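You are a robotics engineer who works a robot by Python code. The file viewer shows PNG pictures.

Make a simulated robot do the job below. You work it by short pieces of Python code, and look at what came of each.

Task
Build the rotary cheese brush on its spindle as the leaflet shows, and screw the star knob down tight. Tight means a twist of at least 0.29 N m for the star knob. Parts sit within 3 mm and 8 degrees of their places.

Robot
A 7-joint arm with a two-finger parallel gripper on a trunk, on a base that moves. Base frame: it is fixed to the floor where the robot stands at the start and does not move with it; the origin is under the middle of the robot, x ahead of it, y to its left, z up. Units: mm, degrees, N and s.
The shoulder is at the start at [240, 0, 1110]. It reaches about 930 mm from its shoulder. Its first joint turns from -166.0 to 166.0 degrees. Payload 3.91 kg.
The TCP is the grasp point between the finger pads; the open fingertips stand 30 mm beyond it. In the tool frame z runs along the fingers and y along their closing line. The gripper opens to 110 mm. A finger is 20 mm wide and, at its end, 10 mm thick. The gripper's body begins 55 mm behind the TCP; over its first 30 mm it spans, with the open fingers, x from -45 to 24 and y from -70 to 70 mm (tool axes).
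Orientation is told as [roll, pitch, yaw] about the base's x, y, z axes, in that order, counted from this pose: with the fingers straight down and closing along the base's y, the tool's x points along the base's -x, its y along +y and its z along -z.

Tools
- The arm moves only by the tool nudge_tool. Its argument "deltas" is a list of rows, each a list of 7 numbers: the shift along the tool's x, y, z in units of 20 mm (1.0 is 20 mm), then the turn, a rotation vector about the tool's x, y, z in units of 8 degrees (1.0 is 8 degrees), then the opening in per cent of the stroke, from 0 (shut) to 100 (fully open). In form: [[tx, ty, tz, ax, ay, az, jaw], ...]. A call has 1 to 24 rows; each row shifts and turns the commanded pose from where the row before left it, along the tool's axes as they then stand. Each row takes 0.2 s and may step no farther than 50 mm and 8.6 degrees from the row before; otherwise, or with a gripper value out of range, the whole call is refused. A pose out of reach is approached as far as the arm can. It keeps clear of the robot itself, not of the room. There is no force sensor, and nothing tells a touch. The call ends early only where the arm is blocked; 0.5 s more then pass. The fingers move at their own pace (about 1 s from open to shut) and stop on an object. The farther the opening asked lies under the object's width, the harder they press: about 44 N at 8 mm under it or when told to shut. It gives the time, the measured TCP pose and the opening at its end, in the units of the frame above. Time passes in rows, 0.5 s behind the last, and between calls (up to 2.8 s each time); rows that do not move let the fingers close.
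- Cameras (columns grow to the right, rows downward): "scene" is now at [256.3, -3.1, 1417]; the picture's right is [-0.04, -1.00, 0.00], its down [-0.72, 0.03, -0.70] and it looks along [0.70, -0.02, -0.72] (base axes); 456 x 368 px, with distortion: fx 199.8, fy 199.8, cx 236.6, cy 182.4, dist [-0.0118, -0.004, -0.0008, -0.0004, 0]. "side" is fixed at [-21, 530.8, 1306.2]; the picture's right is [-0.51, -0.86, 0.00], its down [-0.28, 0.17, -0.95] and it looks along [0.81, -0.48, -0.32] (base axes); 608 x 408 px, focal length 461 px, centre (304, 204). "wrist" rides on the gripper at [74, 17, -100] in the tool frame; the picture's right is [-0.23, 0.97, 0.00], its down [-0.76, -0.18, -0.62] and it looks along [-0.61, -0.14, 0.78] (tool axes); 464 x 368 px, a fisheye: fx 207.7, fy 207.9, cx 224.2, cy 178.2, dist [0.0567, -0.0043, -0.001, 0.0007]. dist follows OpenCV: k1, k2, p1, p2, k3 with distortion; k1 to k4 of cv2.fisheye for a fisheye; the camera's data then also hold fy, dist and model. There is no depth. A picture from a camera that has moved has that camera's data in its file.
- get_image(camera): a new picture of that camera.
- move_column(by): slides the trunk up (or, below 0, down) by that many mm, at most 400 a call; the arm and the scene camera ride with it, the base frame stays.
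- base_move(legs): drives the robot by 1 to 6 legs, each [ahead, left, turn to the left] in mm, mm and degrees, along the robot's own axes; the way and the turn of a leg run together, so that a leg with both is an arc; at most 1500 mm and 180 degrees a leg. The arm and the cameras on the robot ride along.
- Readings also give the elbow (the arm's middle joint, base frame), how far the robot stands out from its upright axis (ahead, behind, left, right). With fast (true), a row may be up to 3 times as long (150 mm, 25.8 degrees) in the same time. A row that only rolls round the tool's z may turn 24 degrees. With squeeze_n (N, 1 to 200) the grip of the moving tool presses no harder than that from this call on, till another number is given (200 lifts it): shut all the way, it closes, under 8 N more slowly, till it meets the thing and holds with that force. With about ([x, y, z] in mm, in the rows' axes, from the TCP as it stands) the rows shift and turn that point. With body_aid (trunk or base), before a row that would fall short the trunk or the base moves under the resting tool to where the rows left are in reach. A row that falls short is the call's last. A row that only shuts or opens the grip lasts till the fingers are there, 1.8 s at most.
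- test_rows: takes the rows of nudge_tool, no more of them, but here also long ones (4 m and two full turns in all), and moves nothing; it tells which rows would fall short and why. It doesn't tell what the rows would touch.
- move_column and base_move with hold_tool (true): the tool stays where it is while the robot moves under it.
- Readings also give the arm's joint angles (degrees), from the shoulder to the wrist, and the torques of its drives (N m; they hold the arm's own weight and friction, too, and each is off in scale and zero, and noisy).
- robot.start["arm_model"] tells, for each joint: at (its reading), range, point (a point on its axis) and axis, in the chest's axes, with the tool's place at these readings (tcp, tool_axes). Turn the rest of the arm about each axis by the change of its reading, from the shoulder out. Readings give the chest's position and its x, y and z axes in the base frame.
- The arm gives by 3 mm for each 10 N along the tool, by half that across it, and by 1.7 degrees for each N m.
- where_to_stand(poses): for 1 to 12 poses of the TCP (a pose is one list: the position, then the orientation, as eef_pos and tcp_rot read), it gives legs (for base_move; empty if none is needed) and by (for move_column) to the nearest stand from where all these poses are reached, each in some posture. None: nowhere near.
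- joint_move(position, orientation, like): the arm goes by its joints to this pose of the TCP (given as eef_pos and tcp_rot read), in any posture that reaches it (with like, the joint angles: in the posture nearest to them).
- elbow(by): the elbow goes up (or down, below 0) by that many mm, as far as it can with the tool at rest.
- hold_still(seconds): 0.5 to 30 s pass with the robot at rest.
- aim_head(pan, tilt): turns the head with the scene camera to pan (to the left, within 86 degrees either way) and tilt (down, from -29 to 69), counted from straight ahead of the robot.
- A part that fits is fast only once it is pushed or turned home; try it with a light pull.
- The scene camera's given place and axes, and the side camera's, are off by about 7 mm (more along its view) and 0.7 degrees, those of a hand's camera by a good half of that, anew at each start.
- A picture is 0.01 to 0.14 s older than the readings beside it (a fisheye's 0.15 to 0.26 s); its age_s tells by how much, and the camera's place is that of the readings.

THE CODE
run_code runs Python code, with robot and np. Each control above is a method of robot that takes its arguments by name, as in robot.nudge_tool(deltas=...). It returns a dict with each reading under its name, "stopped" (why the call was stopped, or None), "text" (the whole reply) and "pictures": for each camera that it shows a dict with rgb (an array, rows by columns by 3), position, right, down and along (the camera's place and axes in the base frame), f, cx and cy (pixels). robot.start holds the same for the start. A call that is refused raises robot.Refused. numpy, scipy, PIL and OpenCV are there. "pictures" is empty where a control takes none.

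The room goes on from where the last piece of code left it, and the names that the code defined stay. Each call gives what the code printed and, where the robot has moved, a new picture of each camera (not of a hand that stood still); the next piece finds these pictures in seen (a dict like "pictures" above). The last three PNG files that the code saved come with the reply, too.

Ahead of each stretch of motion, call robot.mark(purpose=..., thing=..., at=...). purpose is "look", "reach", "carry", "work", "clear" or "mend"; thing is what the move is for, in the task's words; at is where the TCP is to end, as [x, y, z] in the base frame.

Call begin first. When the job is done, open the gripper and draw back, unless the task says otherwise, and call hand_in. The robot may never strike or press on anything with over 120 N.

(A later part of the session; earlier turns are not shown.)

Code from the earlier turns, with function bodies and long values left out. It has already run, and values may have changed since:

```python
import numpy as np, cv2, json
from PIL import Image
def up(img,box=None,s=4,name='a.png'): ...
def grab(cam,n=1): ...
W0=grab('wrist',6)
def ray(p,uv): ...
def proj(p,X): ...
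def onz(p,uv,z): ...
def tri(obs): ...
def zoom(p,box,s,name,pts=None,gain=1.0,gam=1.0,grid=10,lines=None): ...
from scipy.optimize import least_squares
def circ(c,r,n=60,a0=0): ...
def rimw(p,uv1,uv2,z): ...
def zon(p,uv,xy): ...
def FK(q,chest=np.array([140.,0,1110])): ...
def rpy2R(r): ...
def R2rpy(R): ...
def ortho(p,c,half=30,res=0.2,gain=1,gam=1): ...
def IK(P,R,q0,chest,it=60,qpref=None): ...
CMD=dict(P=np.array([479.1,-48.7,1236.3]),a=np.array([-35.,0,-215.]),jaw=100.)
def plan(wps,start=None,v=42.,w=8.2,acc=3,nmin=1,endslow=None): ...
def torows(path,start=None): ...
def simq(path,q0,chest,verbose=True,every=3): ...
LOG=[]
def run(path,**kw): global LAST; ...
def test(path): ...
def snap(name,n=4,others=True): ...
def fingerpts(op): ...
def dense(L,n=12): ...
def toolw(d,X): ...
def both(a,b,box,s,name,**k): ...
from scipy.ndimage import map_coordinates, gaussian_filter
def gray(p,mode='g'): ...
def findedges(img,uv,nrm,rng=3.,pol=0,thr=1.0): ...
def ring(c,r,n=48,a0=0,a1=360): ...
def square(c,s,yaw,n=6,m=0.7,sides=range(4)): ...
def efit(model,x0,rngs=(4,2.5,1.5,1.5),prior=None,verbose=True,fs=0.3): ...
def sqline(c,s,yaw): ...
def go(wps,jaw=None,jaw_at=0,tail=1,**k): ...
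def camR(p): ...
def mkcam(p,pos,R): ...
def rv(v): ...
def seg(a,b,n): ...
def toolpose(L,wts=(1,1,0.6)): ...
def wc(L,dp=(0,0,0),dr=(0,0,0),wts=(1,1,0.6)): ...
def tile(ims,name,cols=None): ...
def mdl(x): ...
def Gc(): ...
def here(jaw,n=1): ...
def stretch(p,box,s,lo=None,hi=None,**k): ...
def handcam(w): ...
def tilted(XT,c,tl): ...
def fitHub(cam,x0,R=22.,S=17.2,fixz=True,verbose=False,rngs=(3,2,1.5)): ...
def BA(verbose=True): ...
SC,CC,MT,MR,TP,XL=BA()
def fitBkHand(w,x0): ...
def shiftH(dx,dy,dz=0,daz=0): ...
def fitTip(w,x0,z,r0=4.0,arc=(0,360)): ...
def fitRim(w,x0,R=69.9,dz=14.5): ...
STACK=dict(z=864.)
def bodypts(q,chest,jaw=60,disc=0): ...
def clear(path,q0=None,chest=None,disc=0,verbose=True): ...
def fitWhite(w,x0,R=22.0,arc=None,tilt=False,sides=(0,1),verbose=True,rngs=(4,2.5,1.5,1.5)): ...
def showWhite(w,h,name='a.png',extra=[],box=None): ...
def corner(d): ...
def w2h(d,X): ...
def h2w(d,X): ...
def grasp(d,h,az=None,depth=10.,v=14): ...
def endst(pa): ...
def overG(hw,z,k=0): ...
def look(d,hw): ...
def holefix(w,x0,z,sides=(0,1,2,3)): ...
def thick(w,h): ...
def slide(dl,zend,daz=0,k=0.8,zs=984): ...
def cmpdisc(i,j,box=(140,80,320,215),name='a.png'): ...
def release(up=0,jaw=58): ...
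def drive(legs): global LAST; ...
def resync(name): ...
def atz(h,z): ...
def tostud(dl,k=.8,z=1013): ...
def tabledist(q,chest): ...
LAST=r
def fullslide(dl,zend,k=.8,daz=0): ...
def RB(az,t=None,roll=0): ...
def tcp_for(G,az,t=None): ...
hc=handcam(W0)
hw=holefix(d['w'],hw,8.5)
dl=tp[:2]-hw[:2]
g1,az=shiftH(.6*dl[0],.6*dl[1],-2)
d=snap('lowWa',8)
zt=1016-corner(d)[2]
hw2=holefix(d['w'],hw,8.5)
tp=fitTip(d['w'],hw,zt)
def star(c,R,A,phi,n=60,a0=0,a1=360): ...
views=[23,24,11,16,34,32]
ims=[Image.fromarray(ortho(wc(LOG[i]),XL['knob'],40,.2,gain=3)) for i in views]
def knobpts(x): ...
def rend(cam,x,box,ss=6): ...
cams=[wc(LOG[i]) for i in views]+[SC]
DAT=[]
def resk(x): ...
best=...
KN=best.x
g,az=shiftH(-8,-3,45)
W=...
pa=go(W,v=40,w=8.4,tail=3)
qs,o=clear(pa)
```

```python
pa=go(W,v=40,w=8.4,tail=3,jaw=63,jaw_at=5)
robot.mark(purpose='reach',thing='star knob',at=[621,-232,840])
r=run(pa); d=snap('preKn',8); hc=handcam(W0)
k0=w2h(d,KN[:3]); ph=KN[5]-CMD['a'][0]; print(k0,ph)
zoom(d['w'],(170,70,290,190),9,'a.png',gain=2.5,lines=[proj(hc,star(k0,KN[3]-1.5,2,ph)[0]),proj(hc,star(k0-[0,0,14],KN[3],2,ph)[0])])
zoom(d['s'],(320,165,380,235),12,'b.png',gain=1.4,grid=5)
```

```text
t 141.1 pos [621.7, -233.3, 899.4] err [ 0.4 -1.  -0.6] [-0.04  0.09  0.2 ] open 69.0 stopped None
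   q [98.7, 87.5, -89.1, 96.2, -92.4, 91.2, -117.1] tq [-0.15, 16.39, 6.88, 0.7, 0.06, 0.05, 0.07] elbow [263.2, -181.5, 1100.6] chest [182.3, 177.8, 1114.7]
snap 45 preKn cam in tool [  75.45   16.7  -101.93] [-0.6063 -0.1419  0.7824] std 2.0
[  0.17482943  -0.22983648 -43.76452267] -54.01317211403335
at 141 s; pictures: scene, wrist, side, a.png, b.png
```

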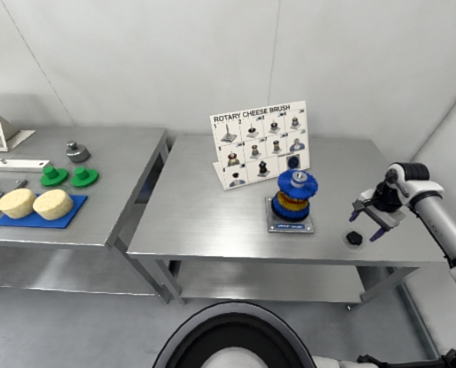

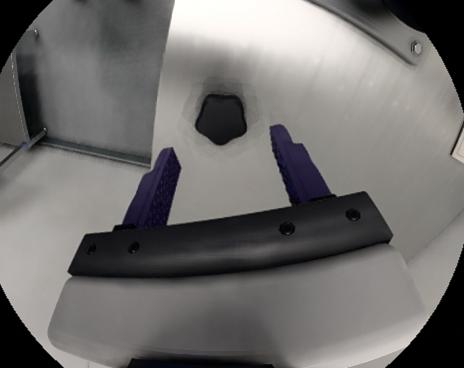

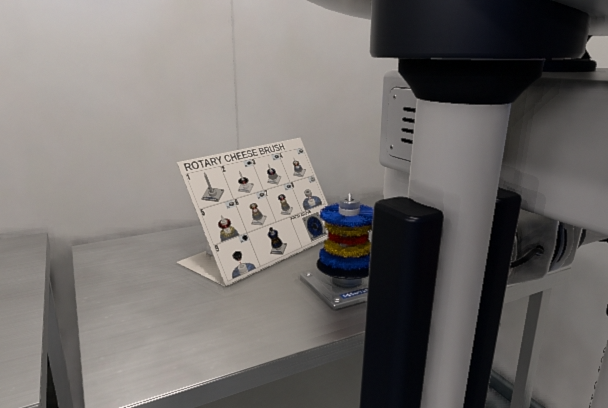

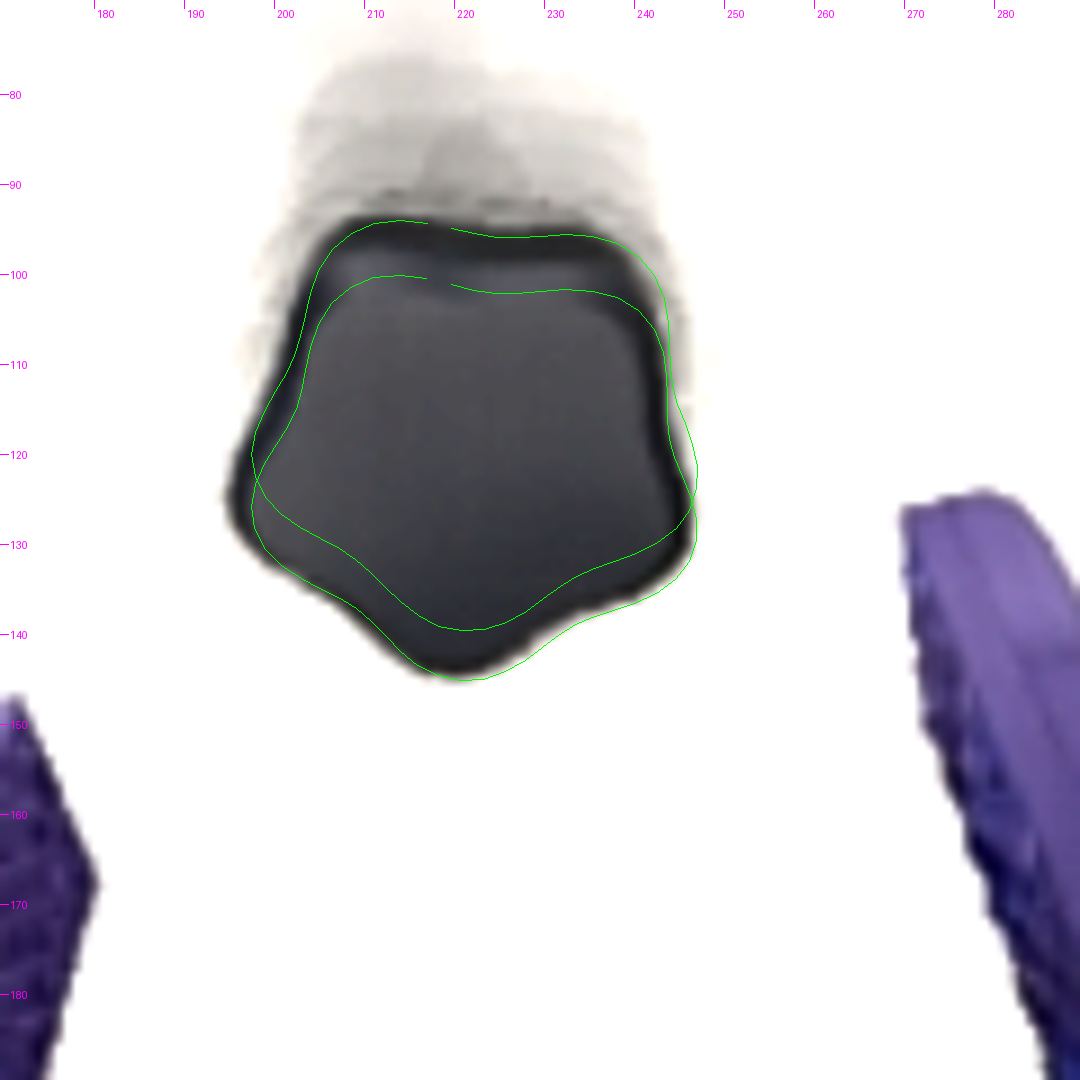

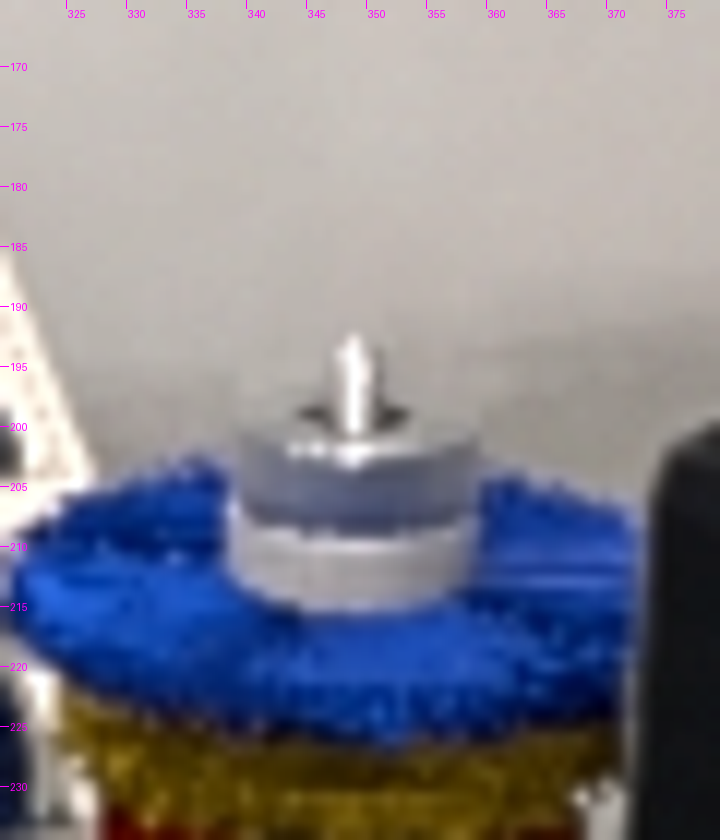

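```python
def knobmdl(c,G,cx,cy,z,R,A,ph,th,far=(112,245),near=(-62,45)):
    return [(c,G,*star([cx,cy,z-2.5],R,A,ph,40,*far),1,1),(c,G,*star([cx,cy,z-th],R,A,ph,32,*near),1,1)]
G=gray(d['w'])
xk=efit(lambda x:knobmdl(hc,G,x[0],x[1],k0[2],x[2],x[3],x[4],x[5],far=(85,285)),[k0[0],k0[1]+1,22.8,2,ph,14],rngs=(3,2,1.5))
zoom(d['w'],(180,80,260,160),12,'a.png',gain=1.5,lines=[proj(hc,star([xk[0],xk[1],k0[2]-2.5],xk[2],xk[3],xk[4])[0]),proj(hc,star([xk[0],xk[1],k0[2]-xk[5]],xk[2],xk[3],xk[4])[0])])
h=np.array([xk[0],xk[1]+1.5,k0[2],xk[4]+54]); print(h)
pa=grasp(d,h,depth=16.5); print(test(pa))
r=run(pa); d=snap('gripKn',8); print(corner(d))
zoom(d['w'],(170,100,290,220),9,'b.png',gain=2.5)
```

```text
fit [  0.68   1.09  22.94   1.88 -54.06  15.97] med res [(40, 0.1), (32, 0.13)]
[  0.67913179   2.58892129 -43.76452267  -0.05623644]
hub [ 618.5 -233.1  826.4] off [-0.1 -0.3  0.2] target [ 618.6 -233.   809.8] 114.44376356385109
every row is in reach
t 144.0 pos [618.5, -233.4, 841.5] err [-0.1 -0.4  1.7] [0.   0.   0.06] open 44.9 stopped None
   q [98.9, 83.5, -94.1, 95.2, -96.8, 86.6, -117.8] tq [-0.39, 16.0, 6.63, 1.32, 0.04, 0.01, 0.01] elbow [264.9, -179.0, 1072.2] chest [182.3, 177.8, 1114.7]
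snap 46 gripKn cam in tool [ 73.24  18.21 -99.8 ] [-0.6073 -0.1404  0.7821] std 3.1
[ 619.08866244 -233.36527889  810.9229962 ]
at 144 s; pictures: scene, wrist, side, a.png, b.png
```

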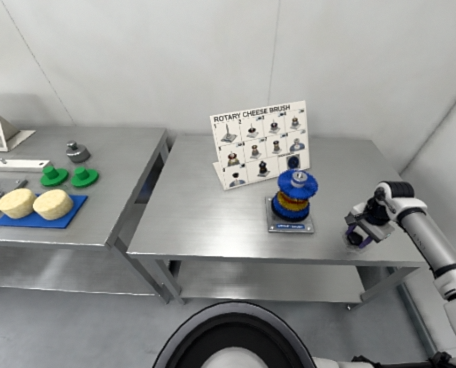

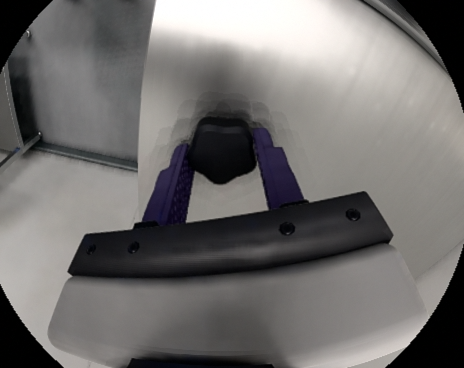

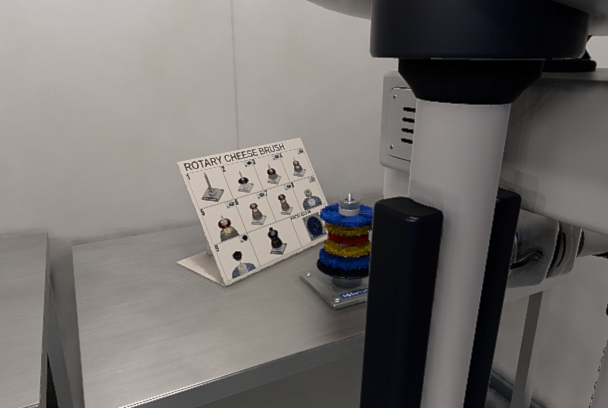

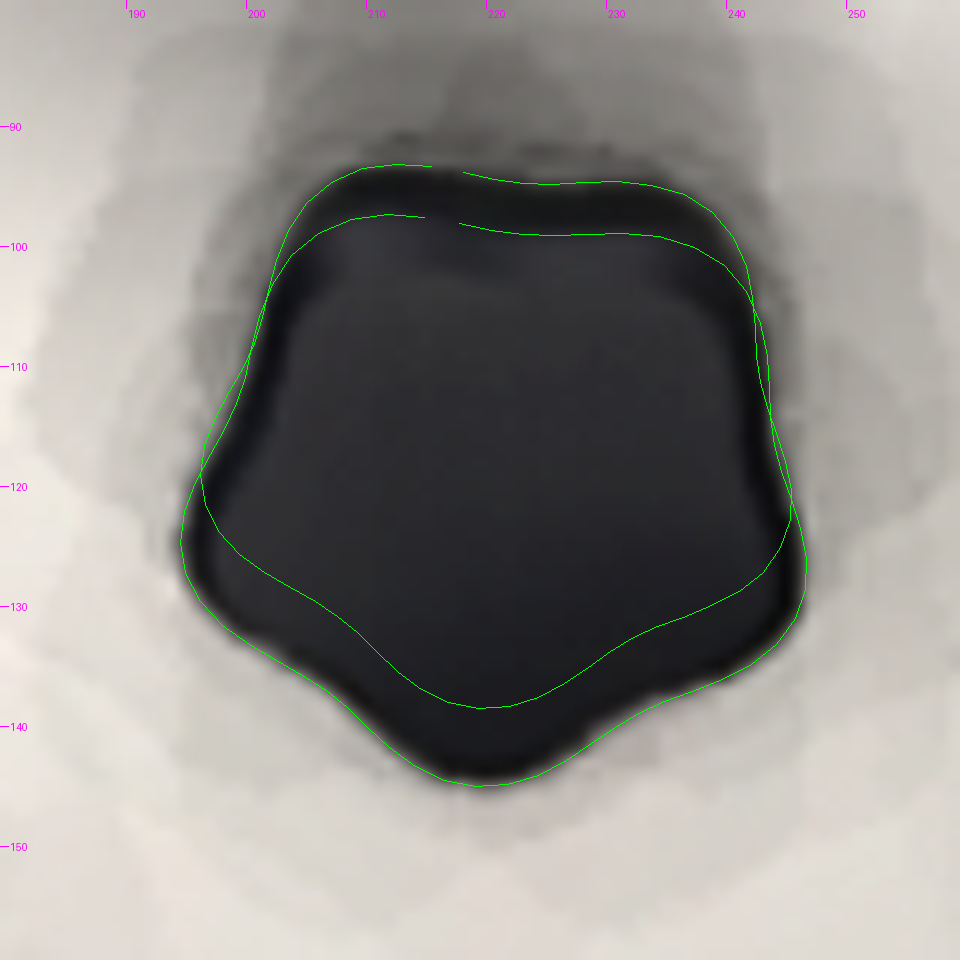

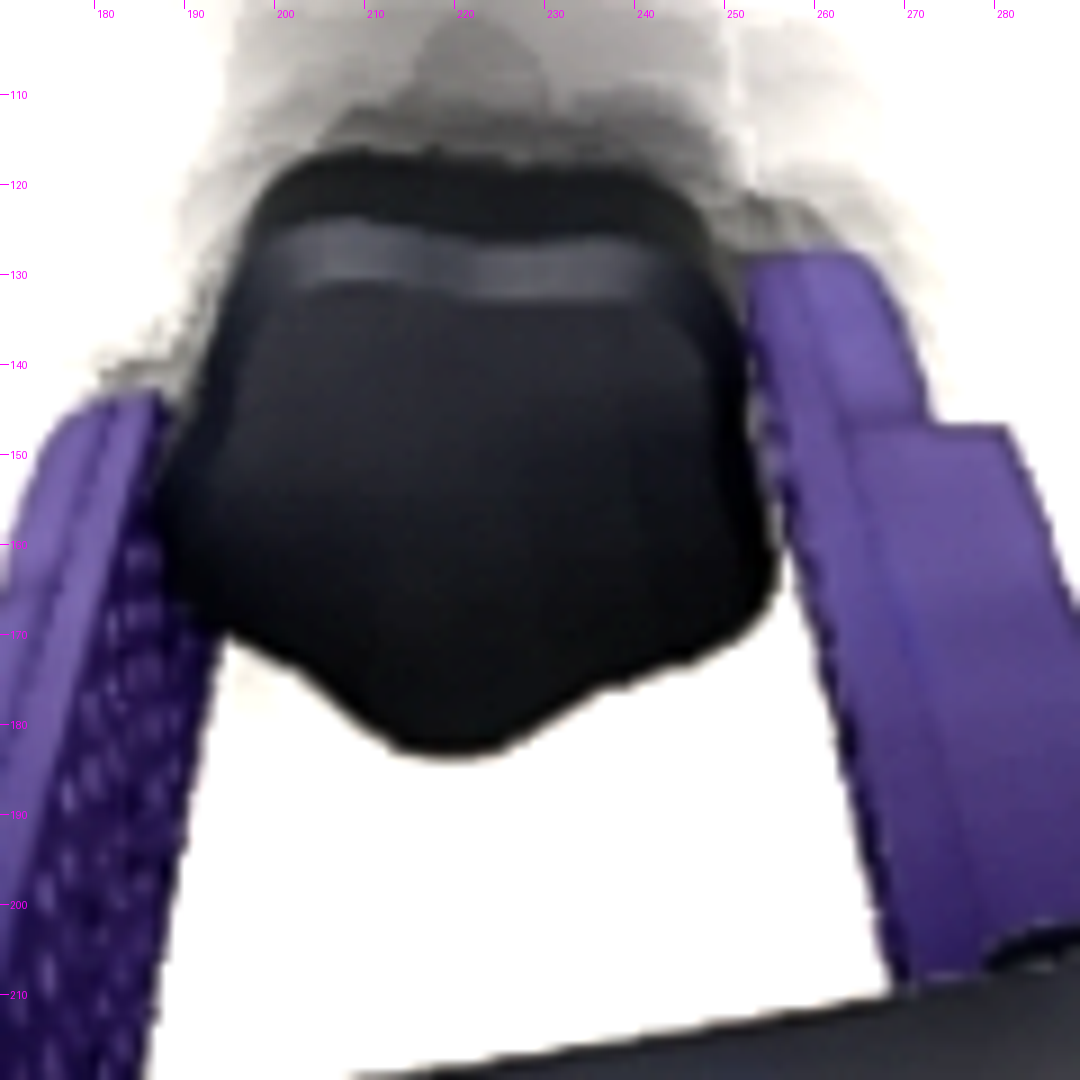

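```python
G1=gray(LOG[45]['w']); G2=gray(LOG[46]['w']); dz=corner(LOG[45])[2]-corner(LOG[46])[2]; print(dz)
def mdl(x):
    return knobmdl(hc,G1,x[0],x[1],x[2]-dz-x[10],x[3],x[4],x[5],x[6],far=(85,285))+knobmdl(hc,G2,x[7],x[8],x[2],x[3],x[4],x[9],x[6],far=(125,270),near=(-70,50))
xk2=efit(mdl,[.7,1.1,15.5,22.9,1.9,-54,16,0,0,-54,0],rngs=(3,2,1.5),prior=lambda x:[x[10]*2])
x=xk2
zoom(LOG[46]['w'],(180,105,270,195),11,'a.png',gain=2,lines=[proj(hc,star([x[7],x[8],x[2]-2.5],x[3],x[4],x[9])[0]),proj(hc,star([x[7],x[8],x[2]-x[6]],x[3],x[4],x[9])[0])])
print(h2w(LOG[45],[x[0],x[1],x[2]-dz]),h2w(LOG[46],[x[7],x[8],x[2]]))
g=Gc(); chest=np.array(LAST['chest position'])
pa=go([(g+[0,0,40],CMD['a'][0]),([665,-165,1010],140),([722,-52,1075],168),([736.5,-31,1066],172)],v=42,tail=3,endslow=4); print(test(pa)); qs,o=clear(pa,disc=25); print(o[:,:2].T.round(0))
```

```text
59.2324307104459
fit [  0.55   1.12  15.19  22.96   1.9  -54.05  16.11   1.28   0.15 -53.89  -0.  ] med res [(40, 0.1), (32, 0.12), (40, 0.15), (31, 0.18)]
[ 619.927566   -232.58942335  826.11524349] [ 618.42037092 -232.25892403  826.11372659]
every row is in reach
15 rows; min spindle,stack,leaflet,table [ 37.  58. 277. 122.] at [12  6 12  0] end [ 37.  78. 277. 255.] ikerr 0.0
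   qmin [  75.   84.  -93.   96.  -96.   88. -148.] qmax [  99.  106.  -75.   98.  -72.  103. -117.] qend [  75.  106.  -77.   96.  -72.  101. -148.]
[[147. 147. 144. 126. 109. 103.  96.  67.  48.  45.  41.  37.  37.  37.  37.]
 [ 90.  91.  88.  81.  90.  72.  58.  64.  81.  87.  83.  78.  78.  78.  78.]]
at 144 s; pictures: scene, wrist, side, a.png
```

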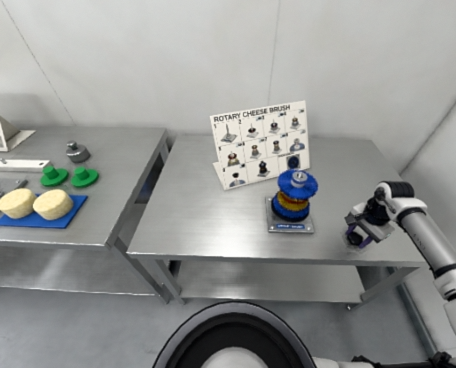

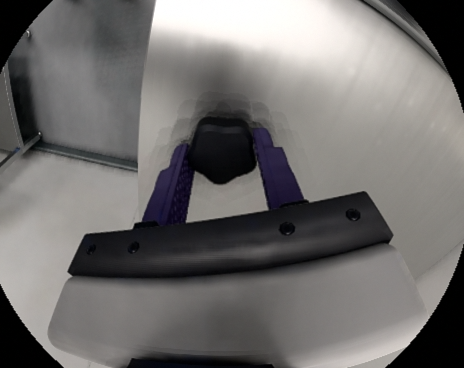

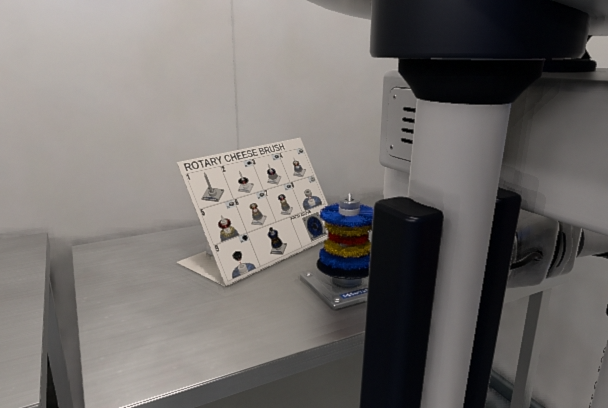

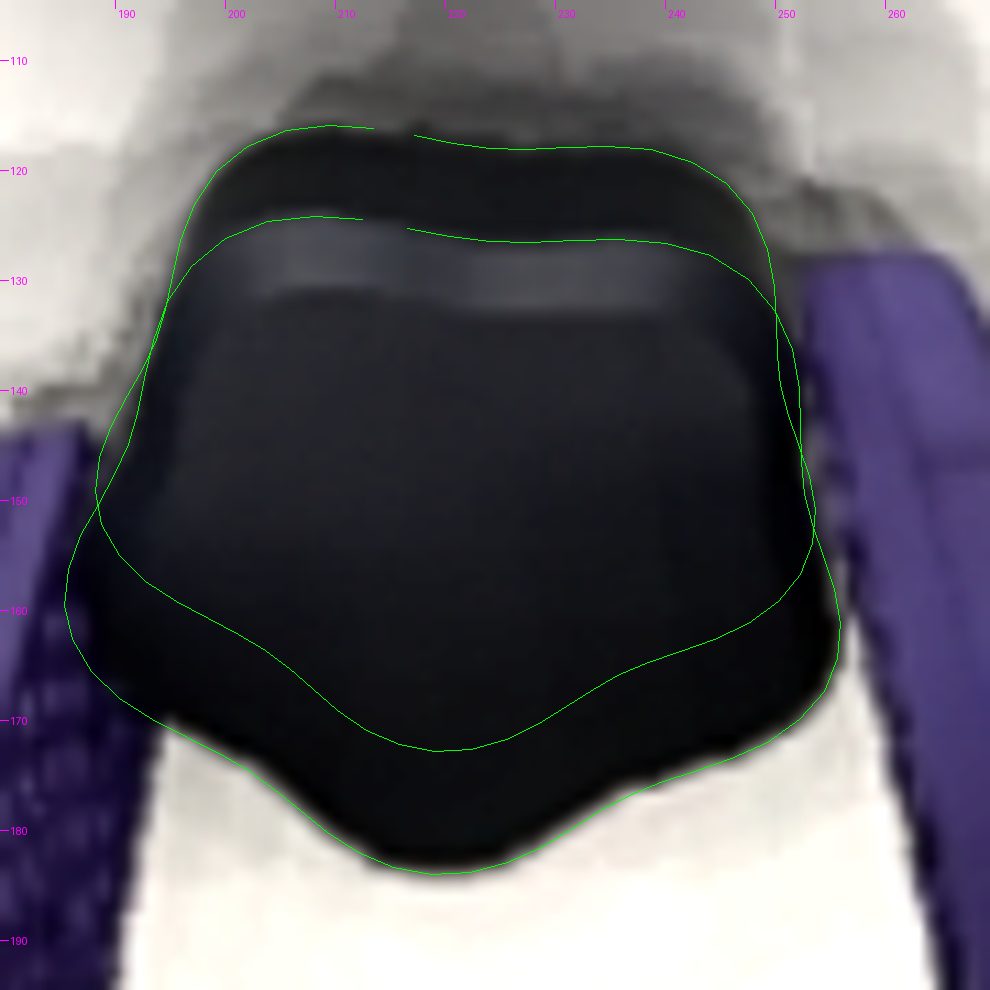

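```python
KH=np.array([1.28,0.15,15.2]); g=Gc()
pa=go([(g+[0,0,40],CMD['a'][0]),([668,-180,1005],145),([735,-80,1046],178)],v=42,tail=3,endslow=4); print(test(pa)); qs,o=clear(pa,disc=25); print(o[:,:2].T.round(0))
robot.mark(purpose='carry',thing='star knob',at=[737,-31,1056])
r=run(pa); d=snap('byKn',10); print(corner(d),Gc()); print(r['text'])
th=w2h(d,[736.5,-30.8,1016]); print(th)
zoom(d['w'],(170,50,370,210),6,'a.png',gain=1.2,lines=[proj(hc,circ(th,4.1)),proj(hc,circ(th-[0,0,15],22))])
```

```text
every row is in reach
16 rows; min spindle,stack,leaflet,table [ 23.  53. 281. 121.] at [14  9 13  0] end [ 23.  58. 281. 255.] ikerr 0.0
   qmin [  78.   84.  -93.   93.  -96.   87. -160.] qmax [  99.  103.  -77.   97.  -76.  102. -117.] qend [  78.  103.  -78.   93.  -76.  101. -160.]
[[147. 147. 145. 134. 119. 112. 109. 107.  83.  58.  39.  28.  23.  23.  23.  23.]
 [ 90.  91.  90.  84.  89.  91.  76.  62.  53.  53.  57.  58.  58.  58.  58.  58.]]
t 147.3 pos [734.1, -80.3, 1077.4] err [-0.9 -0.3  1.4] [-0.1 -0.1  0.2] open 44.9 stopped None
   q [77.8, 102.2, -76.6, 92.9, -77.0, 102.3, -160.0] tq [-0.35, 15.56, 6.47, -2.26, 0.06, 0.05, 0.01] elbow [388.9, -156.4, 1198.0] chest [182.6, 178.9, 1112.1]
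snap 47 byKn cam in tool [  73.     17.13 -101.06] [-0.6085 -0.143   0.7806] std 4.2
[ 734.77177643  -80.24773555 1047.3814065 ] [ 735.  -80. 1046.]
time_s: 147.3
eef_pos: [734.1, -80.3, 1077.4]
tcp_rot: [-0.1, -0.1, -1.8]
opening: 44.9
joint angles: [77.8, 102.2, -76.6, 92.9, -77.0, 102.3, -160.0]
joint torques: [-0.35, 15.56, 6.47, -2.26, 0.06, 0.05, 0.01]
elbow: [388.9, -156.4, 1198.0]
joints allow a turn about the tool's z of: [150.0, -10.0]
trunk travel left (down, up): [-630.0, 53.0]
robot x, y, heading: [42.1, 175.9, 0.2]
stands out: [737.0, 340.0, 340.0, 400.0]
chest position: [182.6, 178.9, 1112.1]
chest axes: [[1.0, 0.0017, -0.0001], [-0.0017, 1.0, 0.0], [0.0001, 0.0, 1.0]]
head pan, tilt: [-2.0, 45.8]
[ -0.02928174 -49.51430058 -31.32397105]
at 147 s; pictures: scene, wrist, side, a.png
```

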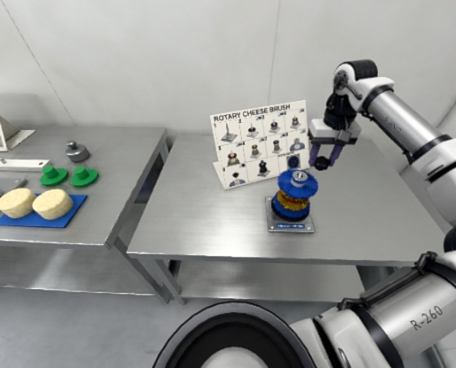

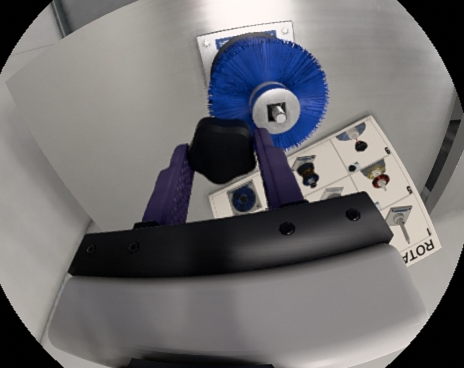

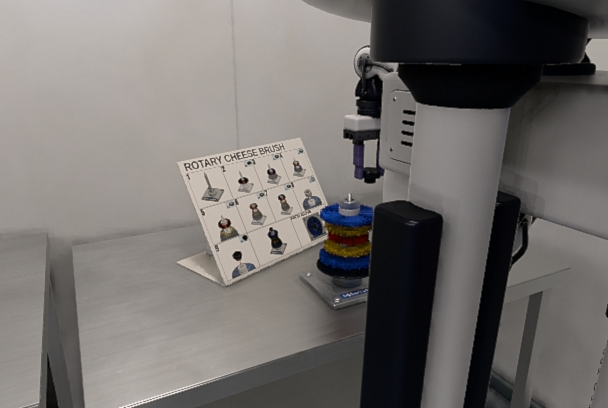

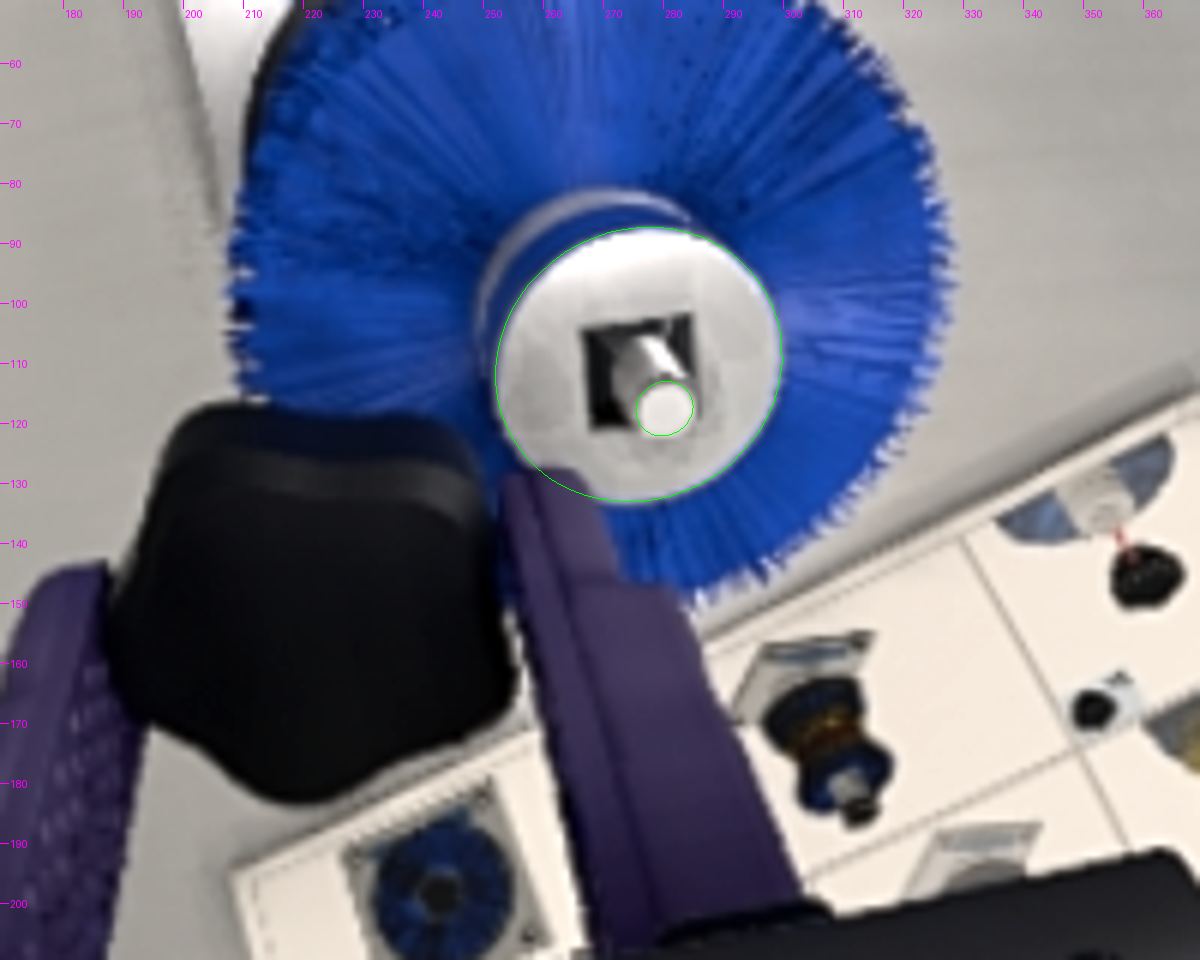

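```python
tp=fitTip(d['w'],th,th[2]); G=gray(d['w'],'min')
xw=efit(lambda x:[(hc,G,*ring(x[:3],21.7,30,160,330),-1,1),(hc,G,*ring(x[:3],21.7,10,0,40),-1,1)],th-[0,0,15]); print(h2w(d,xw),h2w(d,[tp[0],tp[1],th[2]]))
for n in (6,8,10,13): print(n*24,robot.test_rows(deltas=[[0,0,0,0,0,3,0]]*n)['text'])
q=np.array(LAST['joint angles']); chest=np.array(LAST['chest position'])
def camgap(q):
    out=[]
    for j7 in range(-170,171,10):
        qq=q.copy(); qq[6]=j7; p,R,pts,_=FK(qq,chest); c=p+R@[83,19,-111]; a,b=pts[3],pts[5]; t=np.clip((c-a)@(b-a)/((b-a)@(b-a)),0,1); out.append(np.linalg.norm(a+t*(b-a)-c))
    return np.array(out)
print(camgap(q).round(0))
```

```text
fit [ -0.51 -49.66   4.01] med res [(35, 0.06)]
fit [  0.38 -49.23 -44.5 ] med res [(30, 0.1), (10, 0.05)]
[ 736.1067921   -31.0846892  1002.82330233] [ 736.98796496  -30.6684388  1016.00094717]
144 every row is in reach
192 every row is in reach
240 every row is in reach
312 every row is in reach
[ 77.  83.  91. 100. 108. 115. 120. 124. 126. 127. 127. 127. 127. 127. 127. 127. 127. 127. 127. 127. 127. 127. 127. 127. 127. 126. 123. 118. 112. 104.  96.
  88.  80.  74.  72.]
at 147 s; pictures: scene, wrist, side
```

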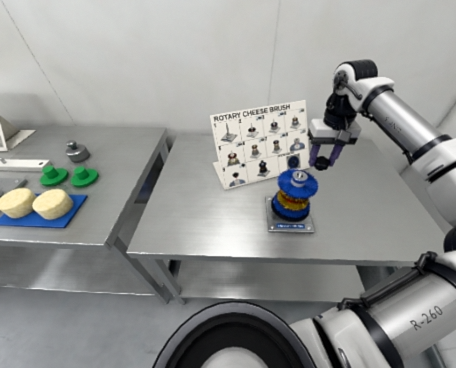

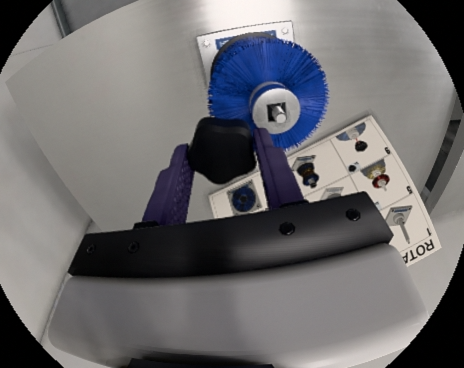

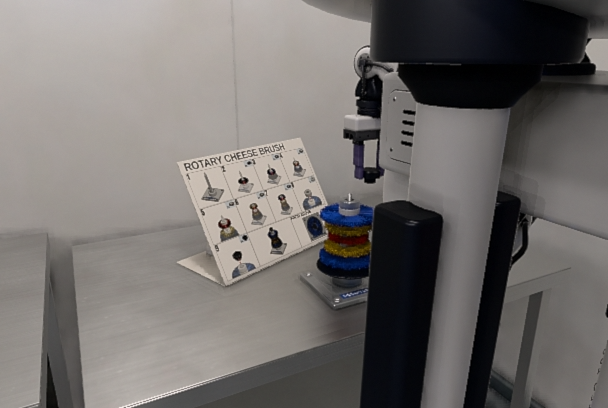

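```python
r=robot.elbow(by=90); LAST=r; print(r['text'])
r=robot.hold_still(seconds=0.5); LAST=r
d=snap('byKn2',10); print(corner(d),Gc())
th=w2h(d,[736.7,-30.8,1016]); tp=fitTip(d['w'],th,th[2]); print(th,h2w(d,[tp[0],tp[1],th[2]]))
```

```text
time_s: 148.3
eef_pos: [734.5, -80.3, 1077.8]
tcp_rot: [-0.1, 0.0, -1.8]
opening: 44.9
joint angles: [79.4, 113.1, -86.9, 93.0, -66.9, 91.6, -163.5]
joint torques: [-0.12, 15.0, 6.1, -4.31, 0.11, 0.02, -0.03]
elbow: [377.9, -138.1, 1257.4]
out of reach, approached as far as the arm can: row 1
trunk travel left (down, up): [-630.0, 53.0]
robot x, y, heading: [42.1, 175.9, 0.2]
stands out: [737.0, 340.0, 340.0, 389.0]
chest position: [182.1, 178.1, 1116.0]
chest axes: [[1.0, 0.0017, -0.0001], [-0.0017, 1.0, 0.0001], [0.0001, -0.0001, 1.0]]
head pan, tilt: [-2.0, 45.8]
snap 48 byKn2 cam in tool [  72.93   18.74 -100.13] [-0.6074 -0.1435  0.7814] std 3.0
[ 734.98488069  -79.50661967 1047.32952735] [ 735.  -80. 1046.]
fit [  0.01 -49.66   3.98] med res [(36, 0.15)]
[ -0.12836103 -48.79468366 -31.23904748] [ 736.59421819  -29.93224592 1015.99835135]
at 149 s; pictures: scene, wrist, side
```

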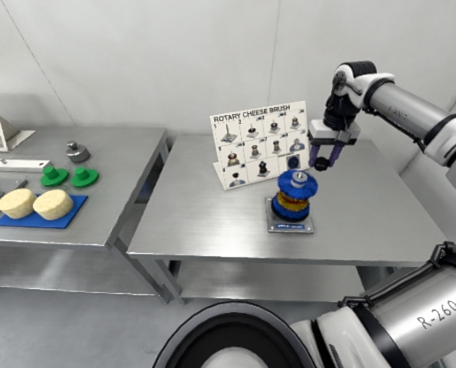

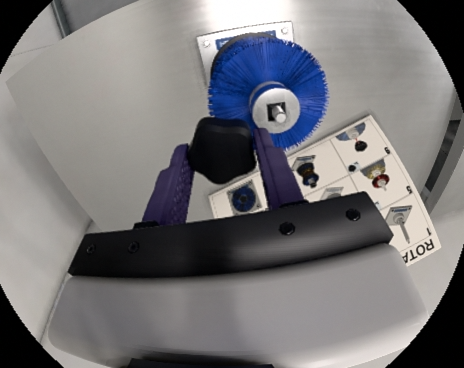

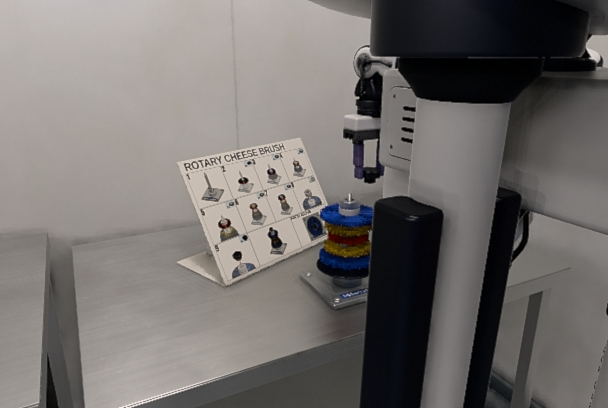

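```python
g,az=shiftH(-1.5,-49.4,-15)
pa=go([(g+[0,-8,9],az),(g,az)],v=18,acc=2,endslow=3,tail=3); print(test(pa),[np.round(p,1) for p,a,j in pa])
r=run(pa); d=snap('overKn',10); d['s']=grab('side',8); d['c']=grab('scene',8); print(corner(d),Gc()); print(r['text'])
th=w2h(d,[736.8,-30.5,1016]); print(th)
zoom(d['w'],(140,30,310,200),6.5,'a.png',gain=1.2,lines=[proj(hc,circ(th-[0,0,15],22)),proj(hc,circ(th-[0,0,30.5],22)),proj(hc,circ(th-[0,0,42],22))])
zoom(d['s'],(322,165,378,220),18,'b.png',gain=1.4,grid=5)
zoom(d['c'],(275,150,330,205),16,'c.png',gain=1.2,grid=5)
```

```text
every row is in reach [array([ 735.8,  -72.3, 1075.8]), array([ 737.3,  -56.9, 1074.4]), array([ 738.2,  -41.8, 1071. ]), array([ 738.2,  -33.6, 1065.3]), array([ 738.2,  -30.7, 1061. ]), array([ 738.2,  -30.7, 1061. ]), array([ 738.2,  -30.7, 1061. ]), array([ 738.2,  -30.7, 1061. ])]
t 150.7 pos [737.2, -31.3, 1062.1] err [-1.  -0.6  1.1] [-0.1  0.   0.2] open 44.9 stopped None
   q [76.6, 107.1, -82.1, 98.5, -71.9, 94.9, -154.1] tq [-0.5, 14.35, 6.31, -3.0, -0.06, -0.02, 0.06] elbow [395.4, -148.7, 1223.3] chest [182.3, 177.7, 1112.7]
snap 49 overKn cam in tool [ 74.12  18.41 -99.93] [-0.6067 -0.1423  0.782 ] std 5.9
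[ 737.40313434  -30.65567246 1031.70161751] [ 738.22312138  -30.68244239 1031.        ]
time_s: 150.7
eef_pos: [737.2, -31.3, 1062.1]
tcp_rot: [-0.1, 0.0, -1.8]
opening: 44.9
joint angles: [76.6, 107.1, -82.1, 98.5, -71.9, 94.9, -154.1]
joint torques: [-0.5, 14.35, 6.31, -3.0, -0.06, -0.02, 0.06]
elbow: [395.4, -148.7, 1223.3]
joints allow a turn about the tool's z of: [90.0, -20.0]
trunk travel left (down, up): [-630.0, 53.0]
robot x, y, heading: [42.1, 175.9, 0.2]
stands out: [742.0, 340.0, 340.0, 397.0]
chest position: [182.3, 177.7, 1112.7]
chest axes: [[1.0, 0.0017, 0.0], [-0.0017, 1.0, 0.0], [0.0, 0.0, 1.0]]
head pan, tilt: [-2.0, 45.8]
[  0.60906923  -0.1530478  -15.70141421]
at 151 s; pictures: scene, wrist, side, a.png, b.png, c.png
```

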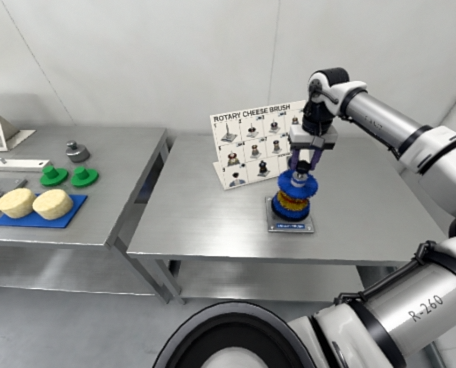

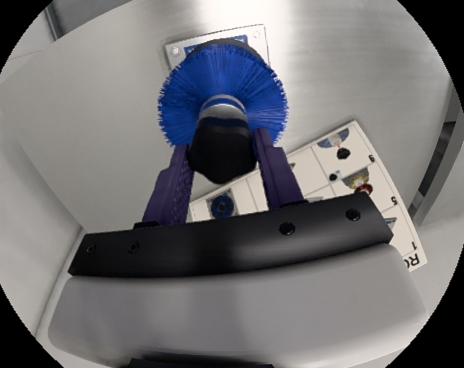

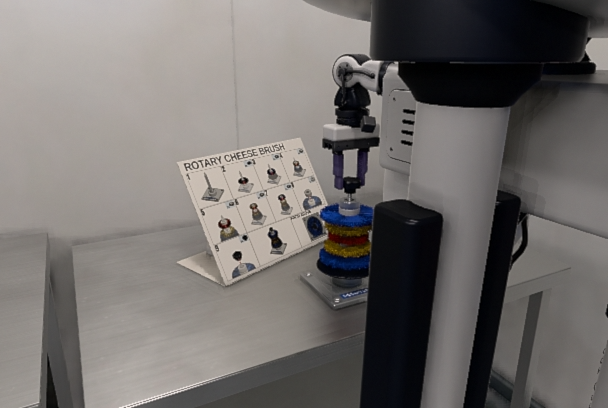

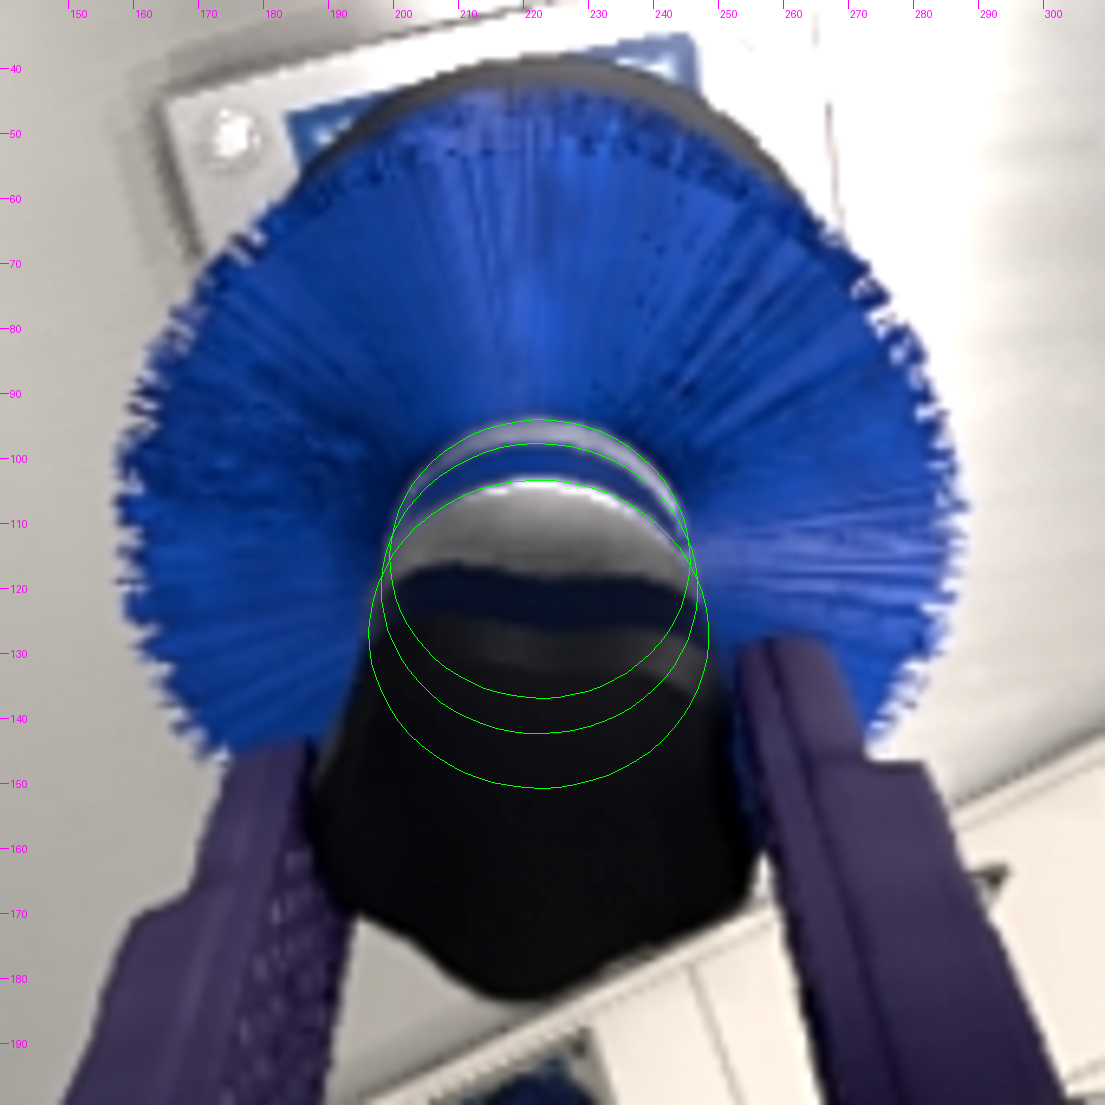

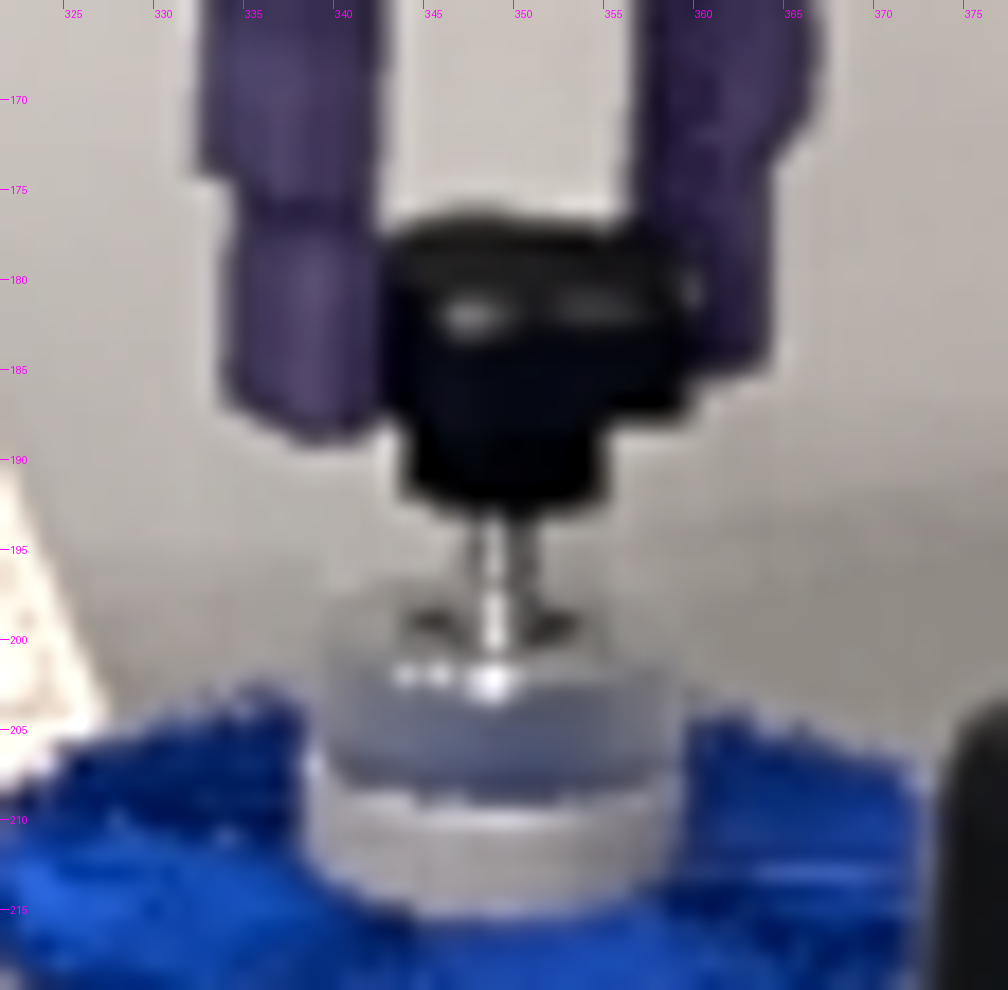

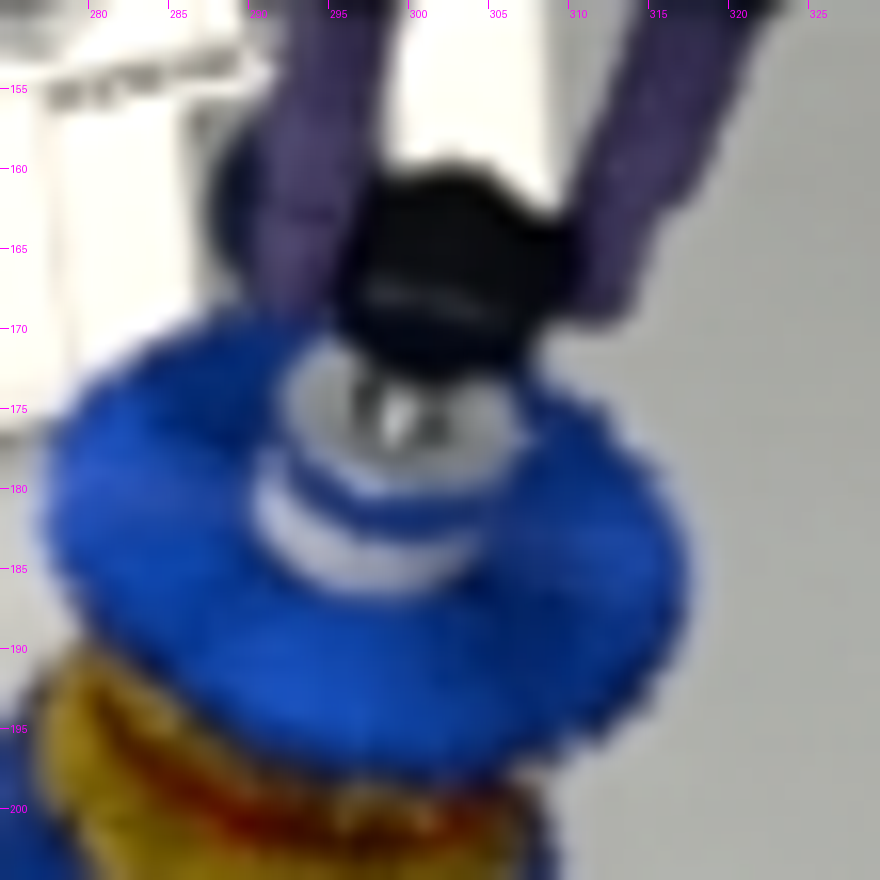

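```python
def fitWasher(d,th,verbose=True):
    G=gray(d['w'],'min')
    return efit(lambda x:[(hc,G,*ring([x[0],x[1],th[2]-15],21.7,24,-75,55),-1,1),(hc,G,*ring([x[0],x[1],th[2]-42],22.,24,-75,55),-1,1)],th[:2],rngs=(1.5,1.5),verbose=verbose)
xw=fitWasher(d,th); 
for i in (47,48):
    t_=w2h(LOG[i],[736.8,-30.5,1016]); a_=fitWasher(LOG[i],t_); b_=fitTip(LOG[i]['w'],t_,t_[2]); print('tip - washer',b_[:2]-a_)
print(robot.test_rows(deltas=[[0,0,0,0,0,3,0]]*13)['text'])
g,az=shiftH(-.4,-.15,-6.5)
pa=go([(g,az)],v=2.2,acc=1,tail=3)
r=run(pa); d=snap('onKn',10); d['s']=grab('side',6); print(corner(d),Gc())
th=w2h(d,[736.8,-30.5,1016]); print(th); fitWasher(d,th)
zoom(d['s'],(322,165,378,220),18,'b.png',gain=1.4,grid=5)
```

```text
fit [1.12 0.01] med res [(23, 0.18), (24, 0.19)]
fit [ -0.11 -49.68] med res [(24, 0.08), (22, 0.2)]
fit [ -0.51 -49.66   4.01] med res [(35, 0.06)]
tip - washer [-0.40133507  0.01753647]
fit [  0.13 -49.61] med res [(24, 0.09), (21, 0.22)]
fit [  0.01 -49.66   3.98] med res [(36, 0.15)]
tip - washer [-0.12273338 -0.05079778]
every row is in reach
t 152.0 pos [738.4, -31.2, 1055.6] err [-0.2 -0.7  1.1] [-0.1  0.   0.2] open 44.9 stopped None
   q [76.6, 106.7, -82.5, 98.8, -72.4, 94.5, -153.9] tq [-0.4, 14.87, 6.49, -3.07, 0.04, 0.01, 0.02] elbow [396.8, -148.1, 1224.3] chest [182.3, 177.7, 1112.7]
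snap 50 onKn cam in tool [ 75.68  17.26 -99.63] [-0.6078 -0.1405  0.7816] std 5.8
[ 737.83510109  -30.92255919 1025.09368226] [ 738.62811263  -30.54649356 1024.5       ]
[ 1.05224943 -0.39445162 -9.09297677]
fit [ 1.3  -0.05] med res [(21, 0.27), (24, 0.15)]
at 152 s; pictures: scene, wrist, side, b.png
```

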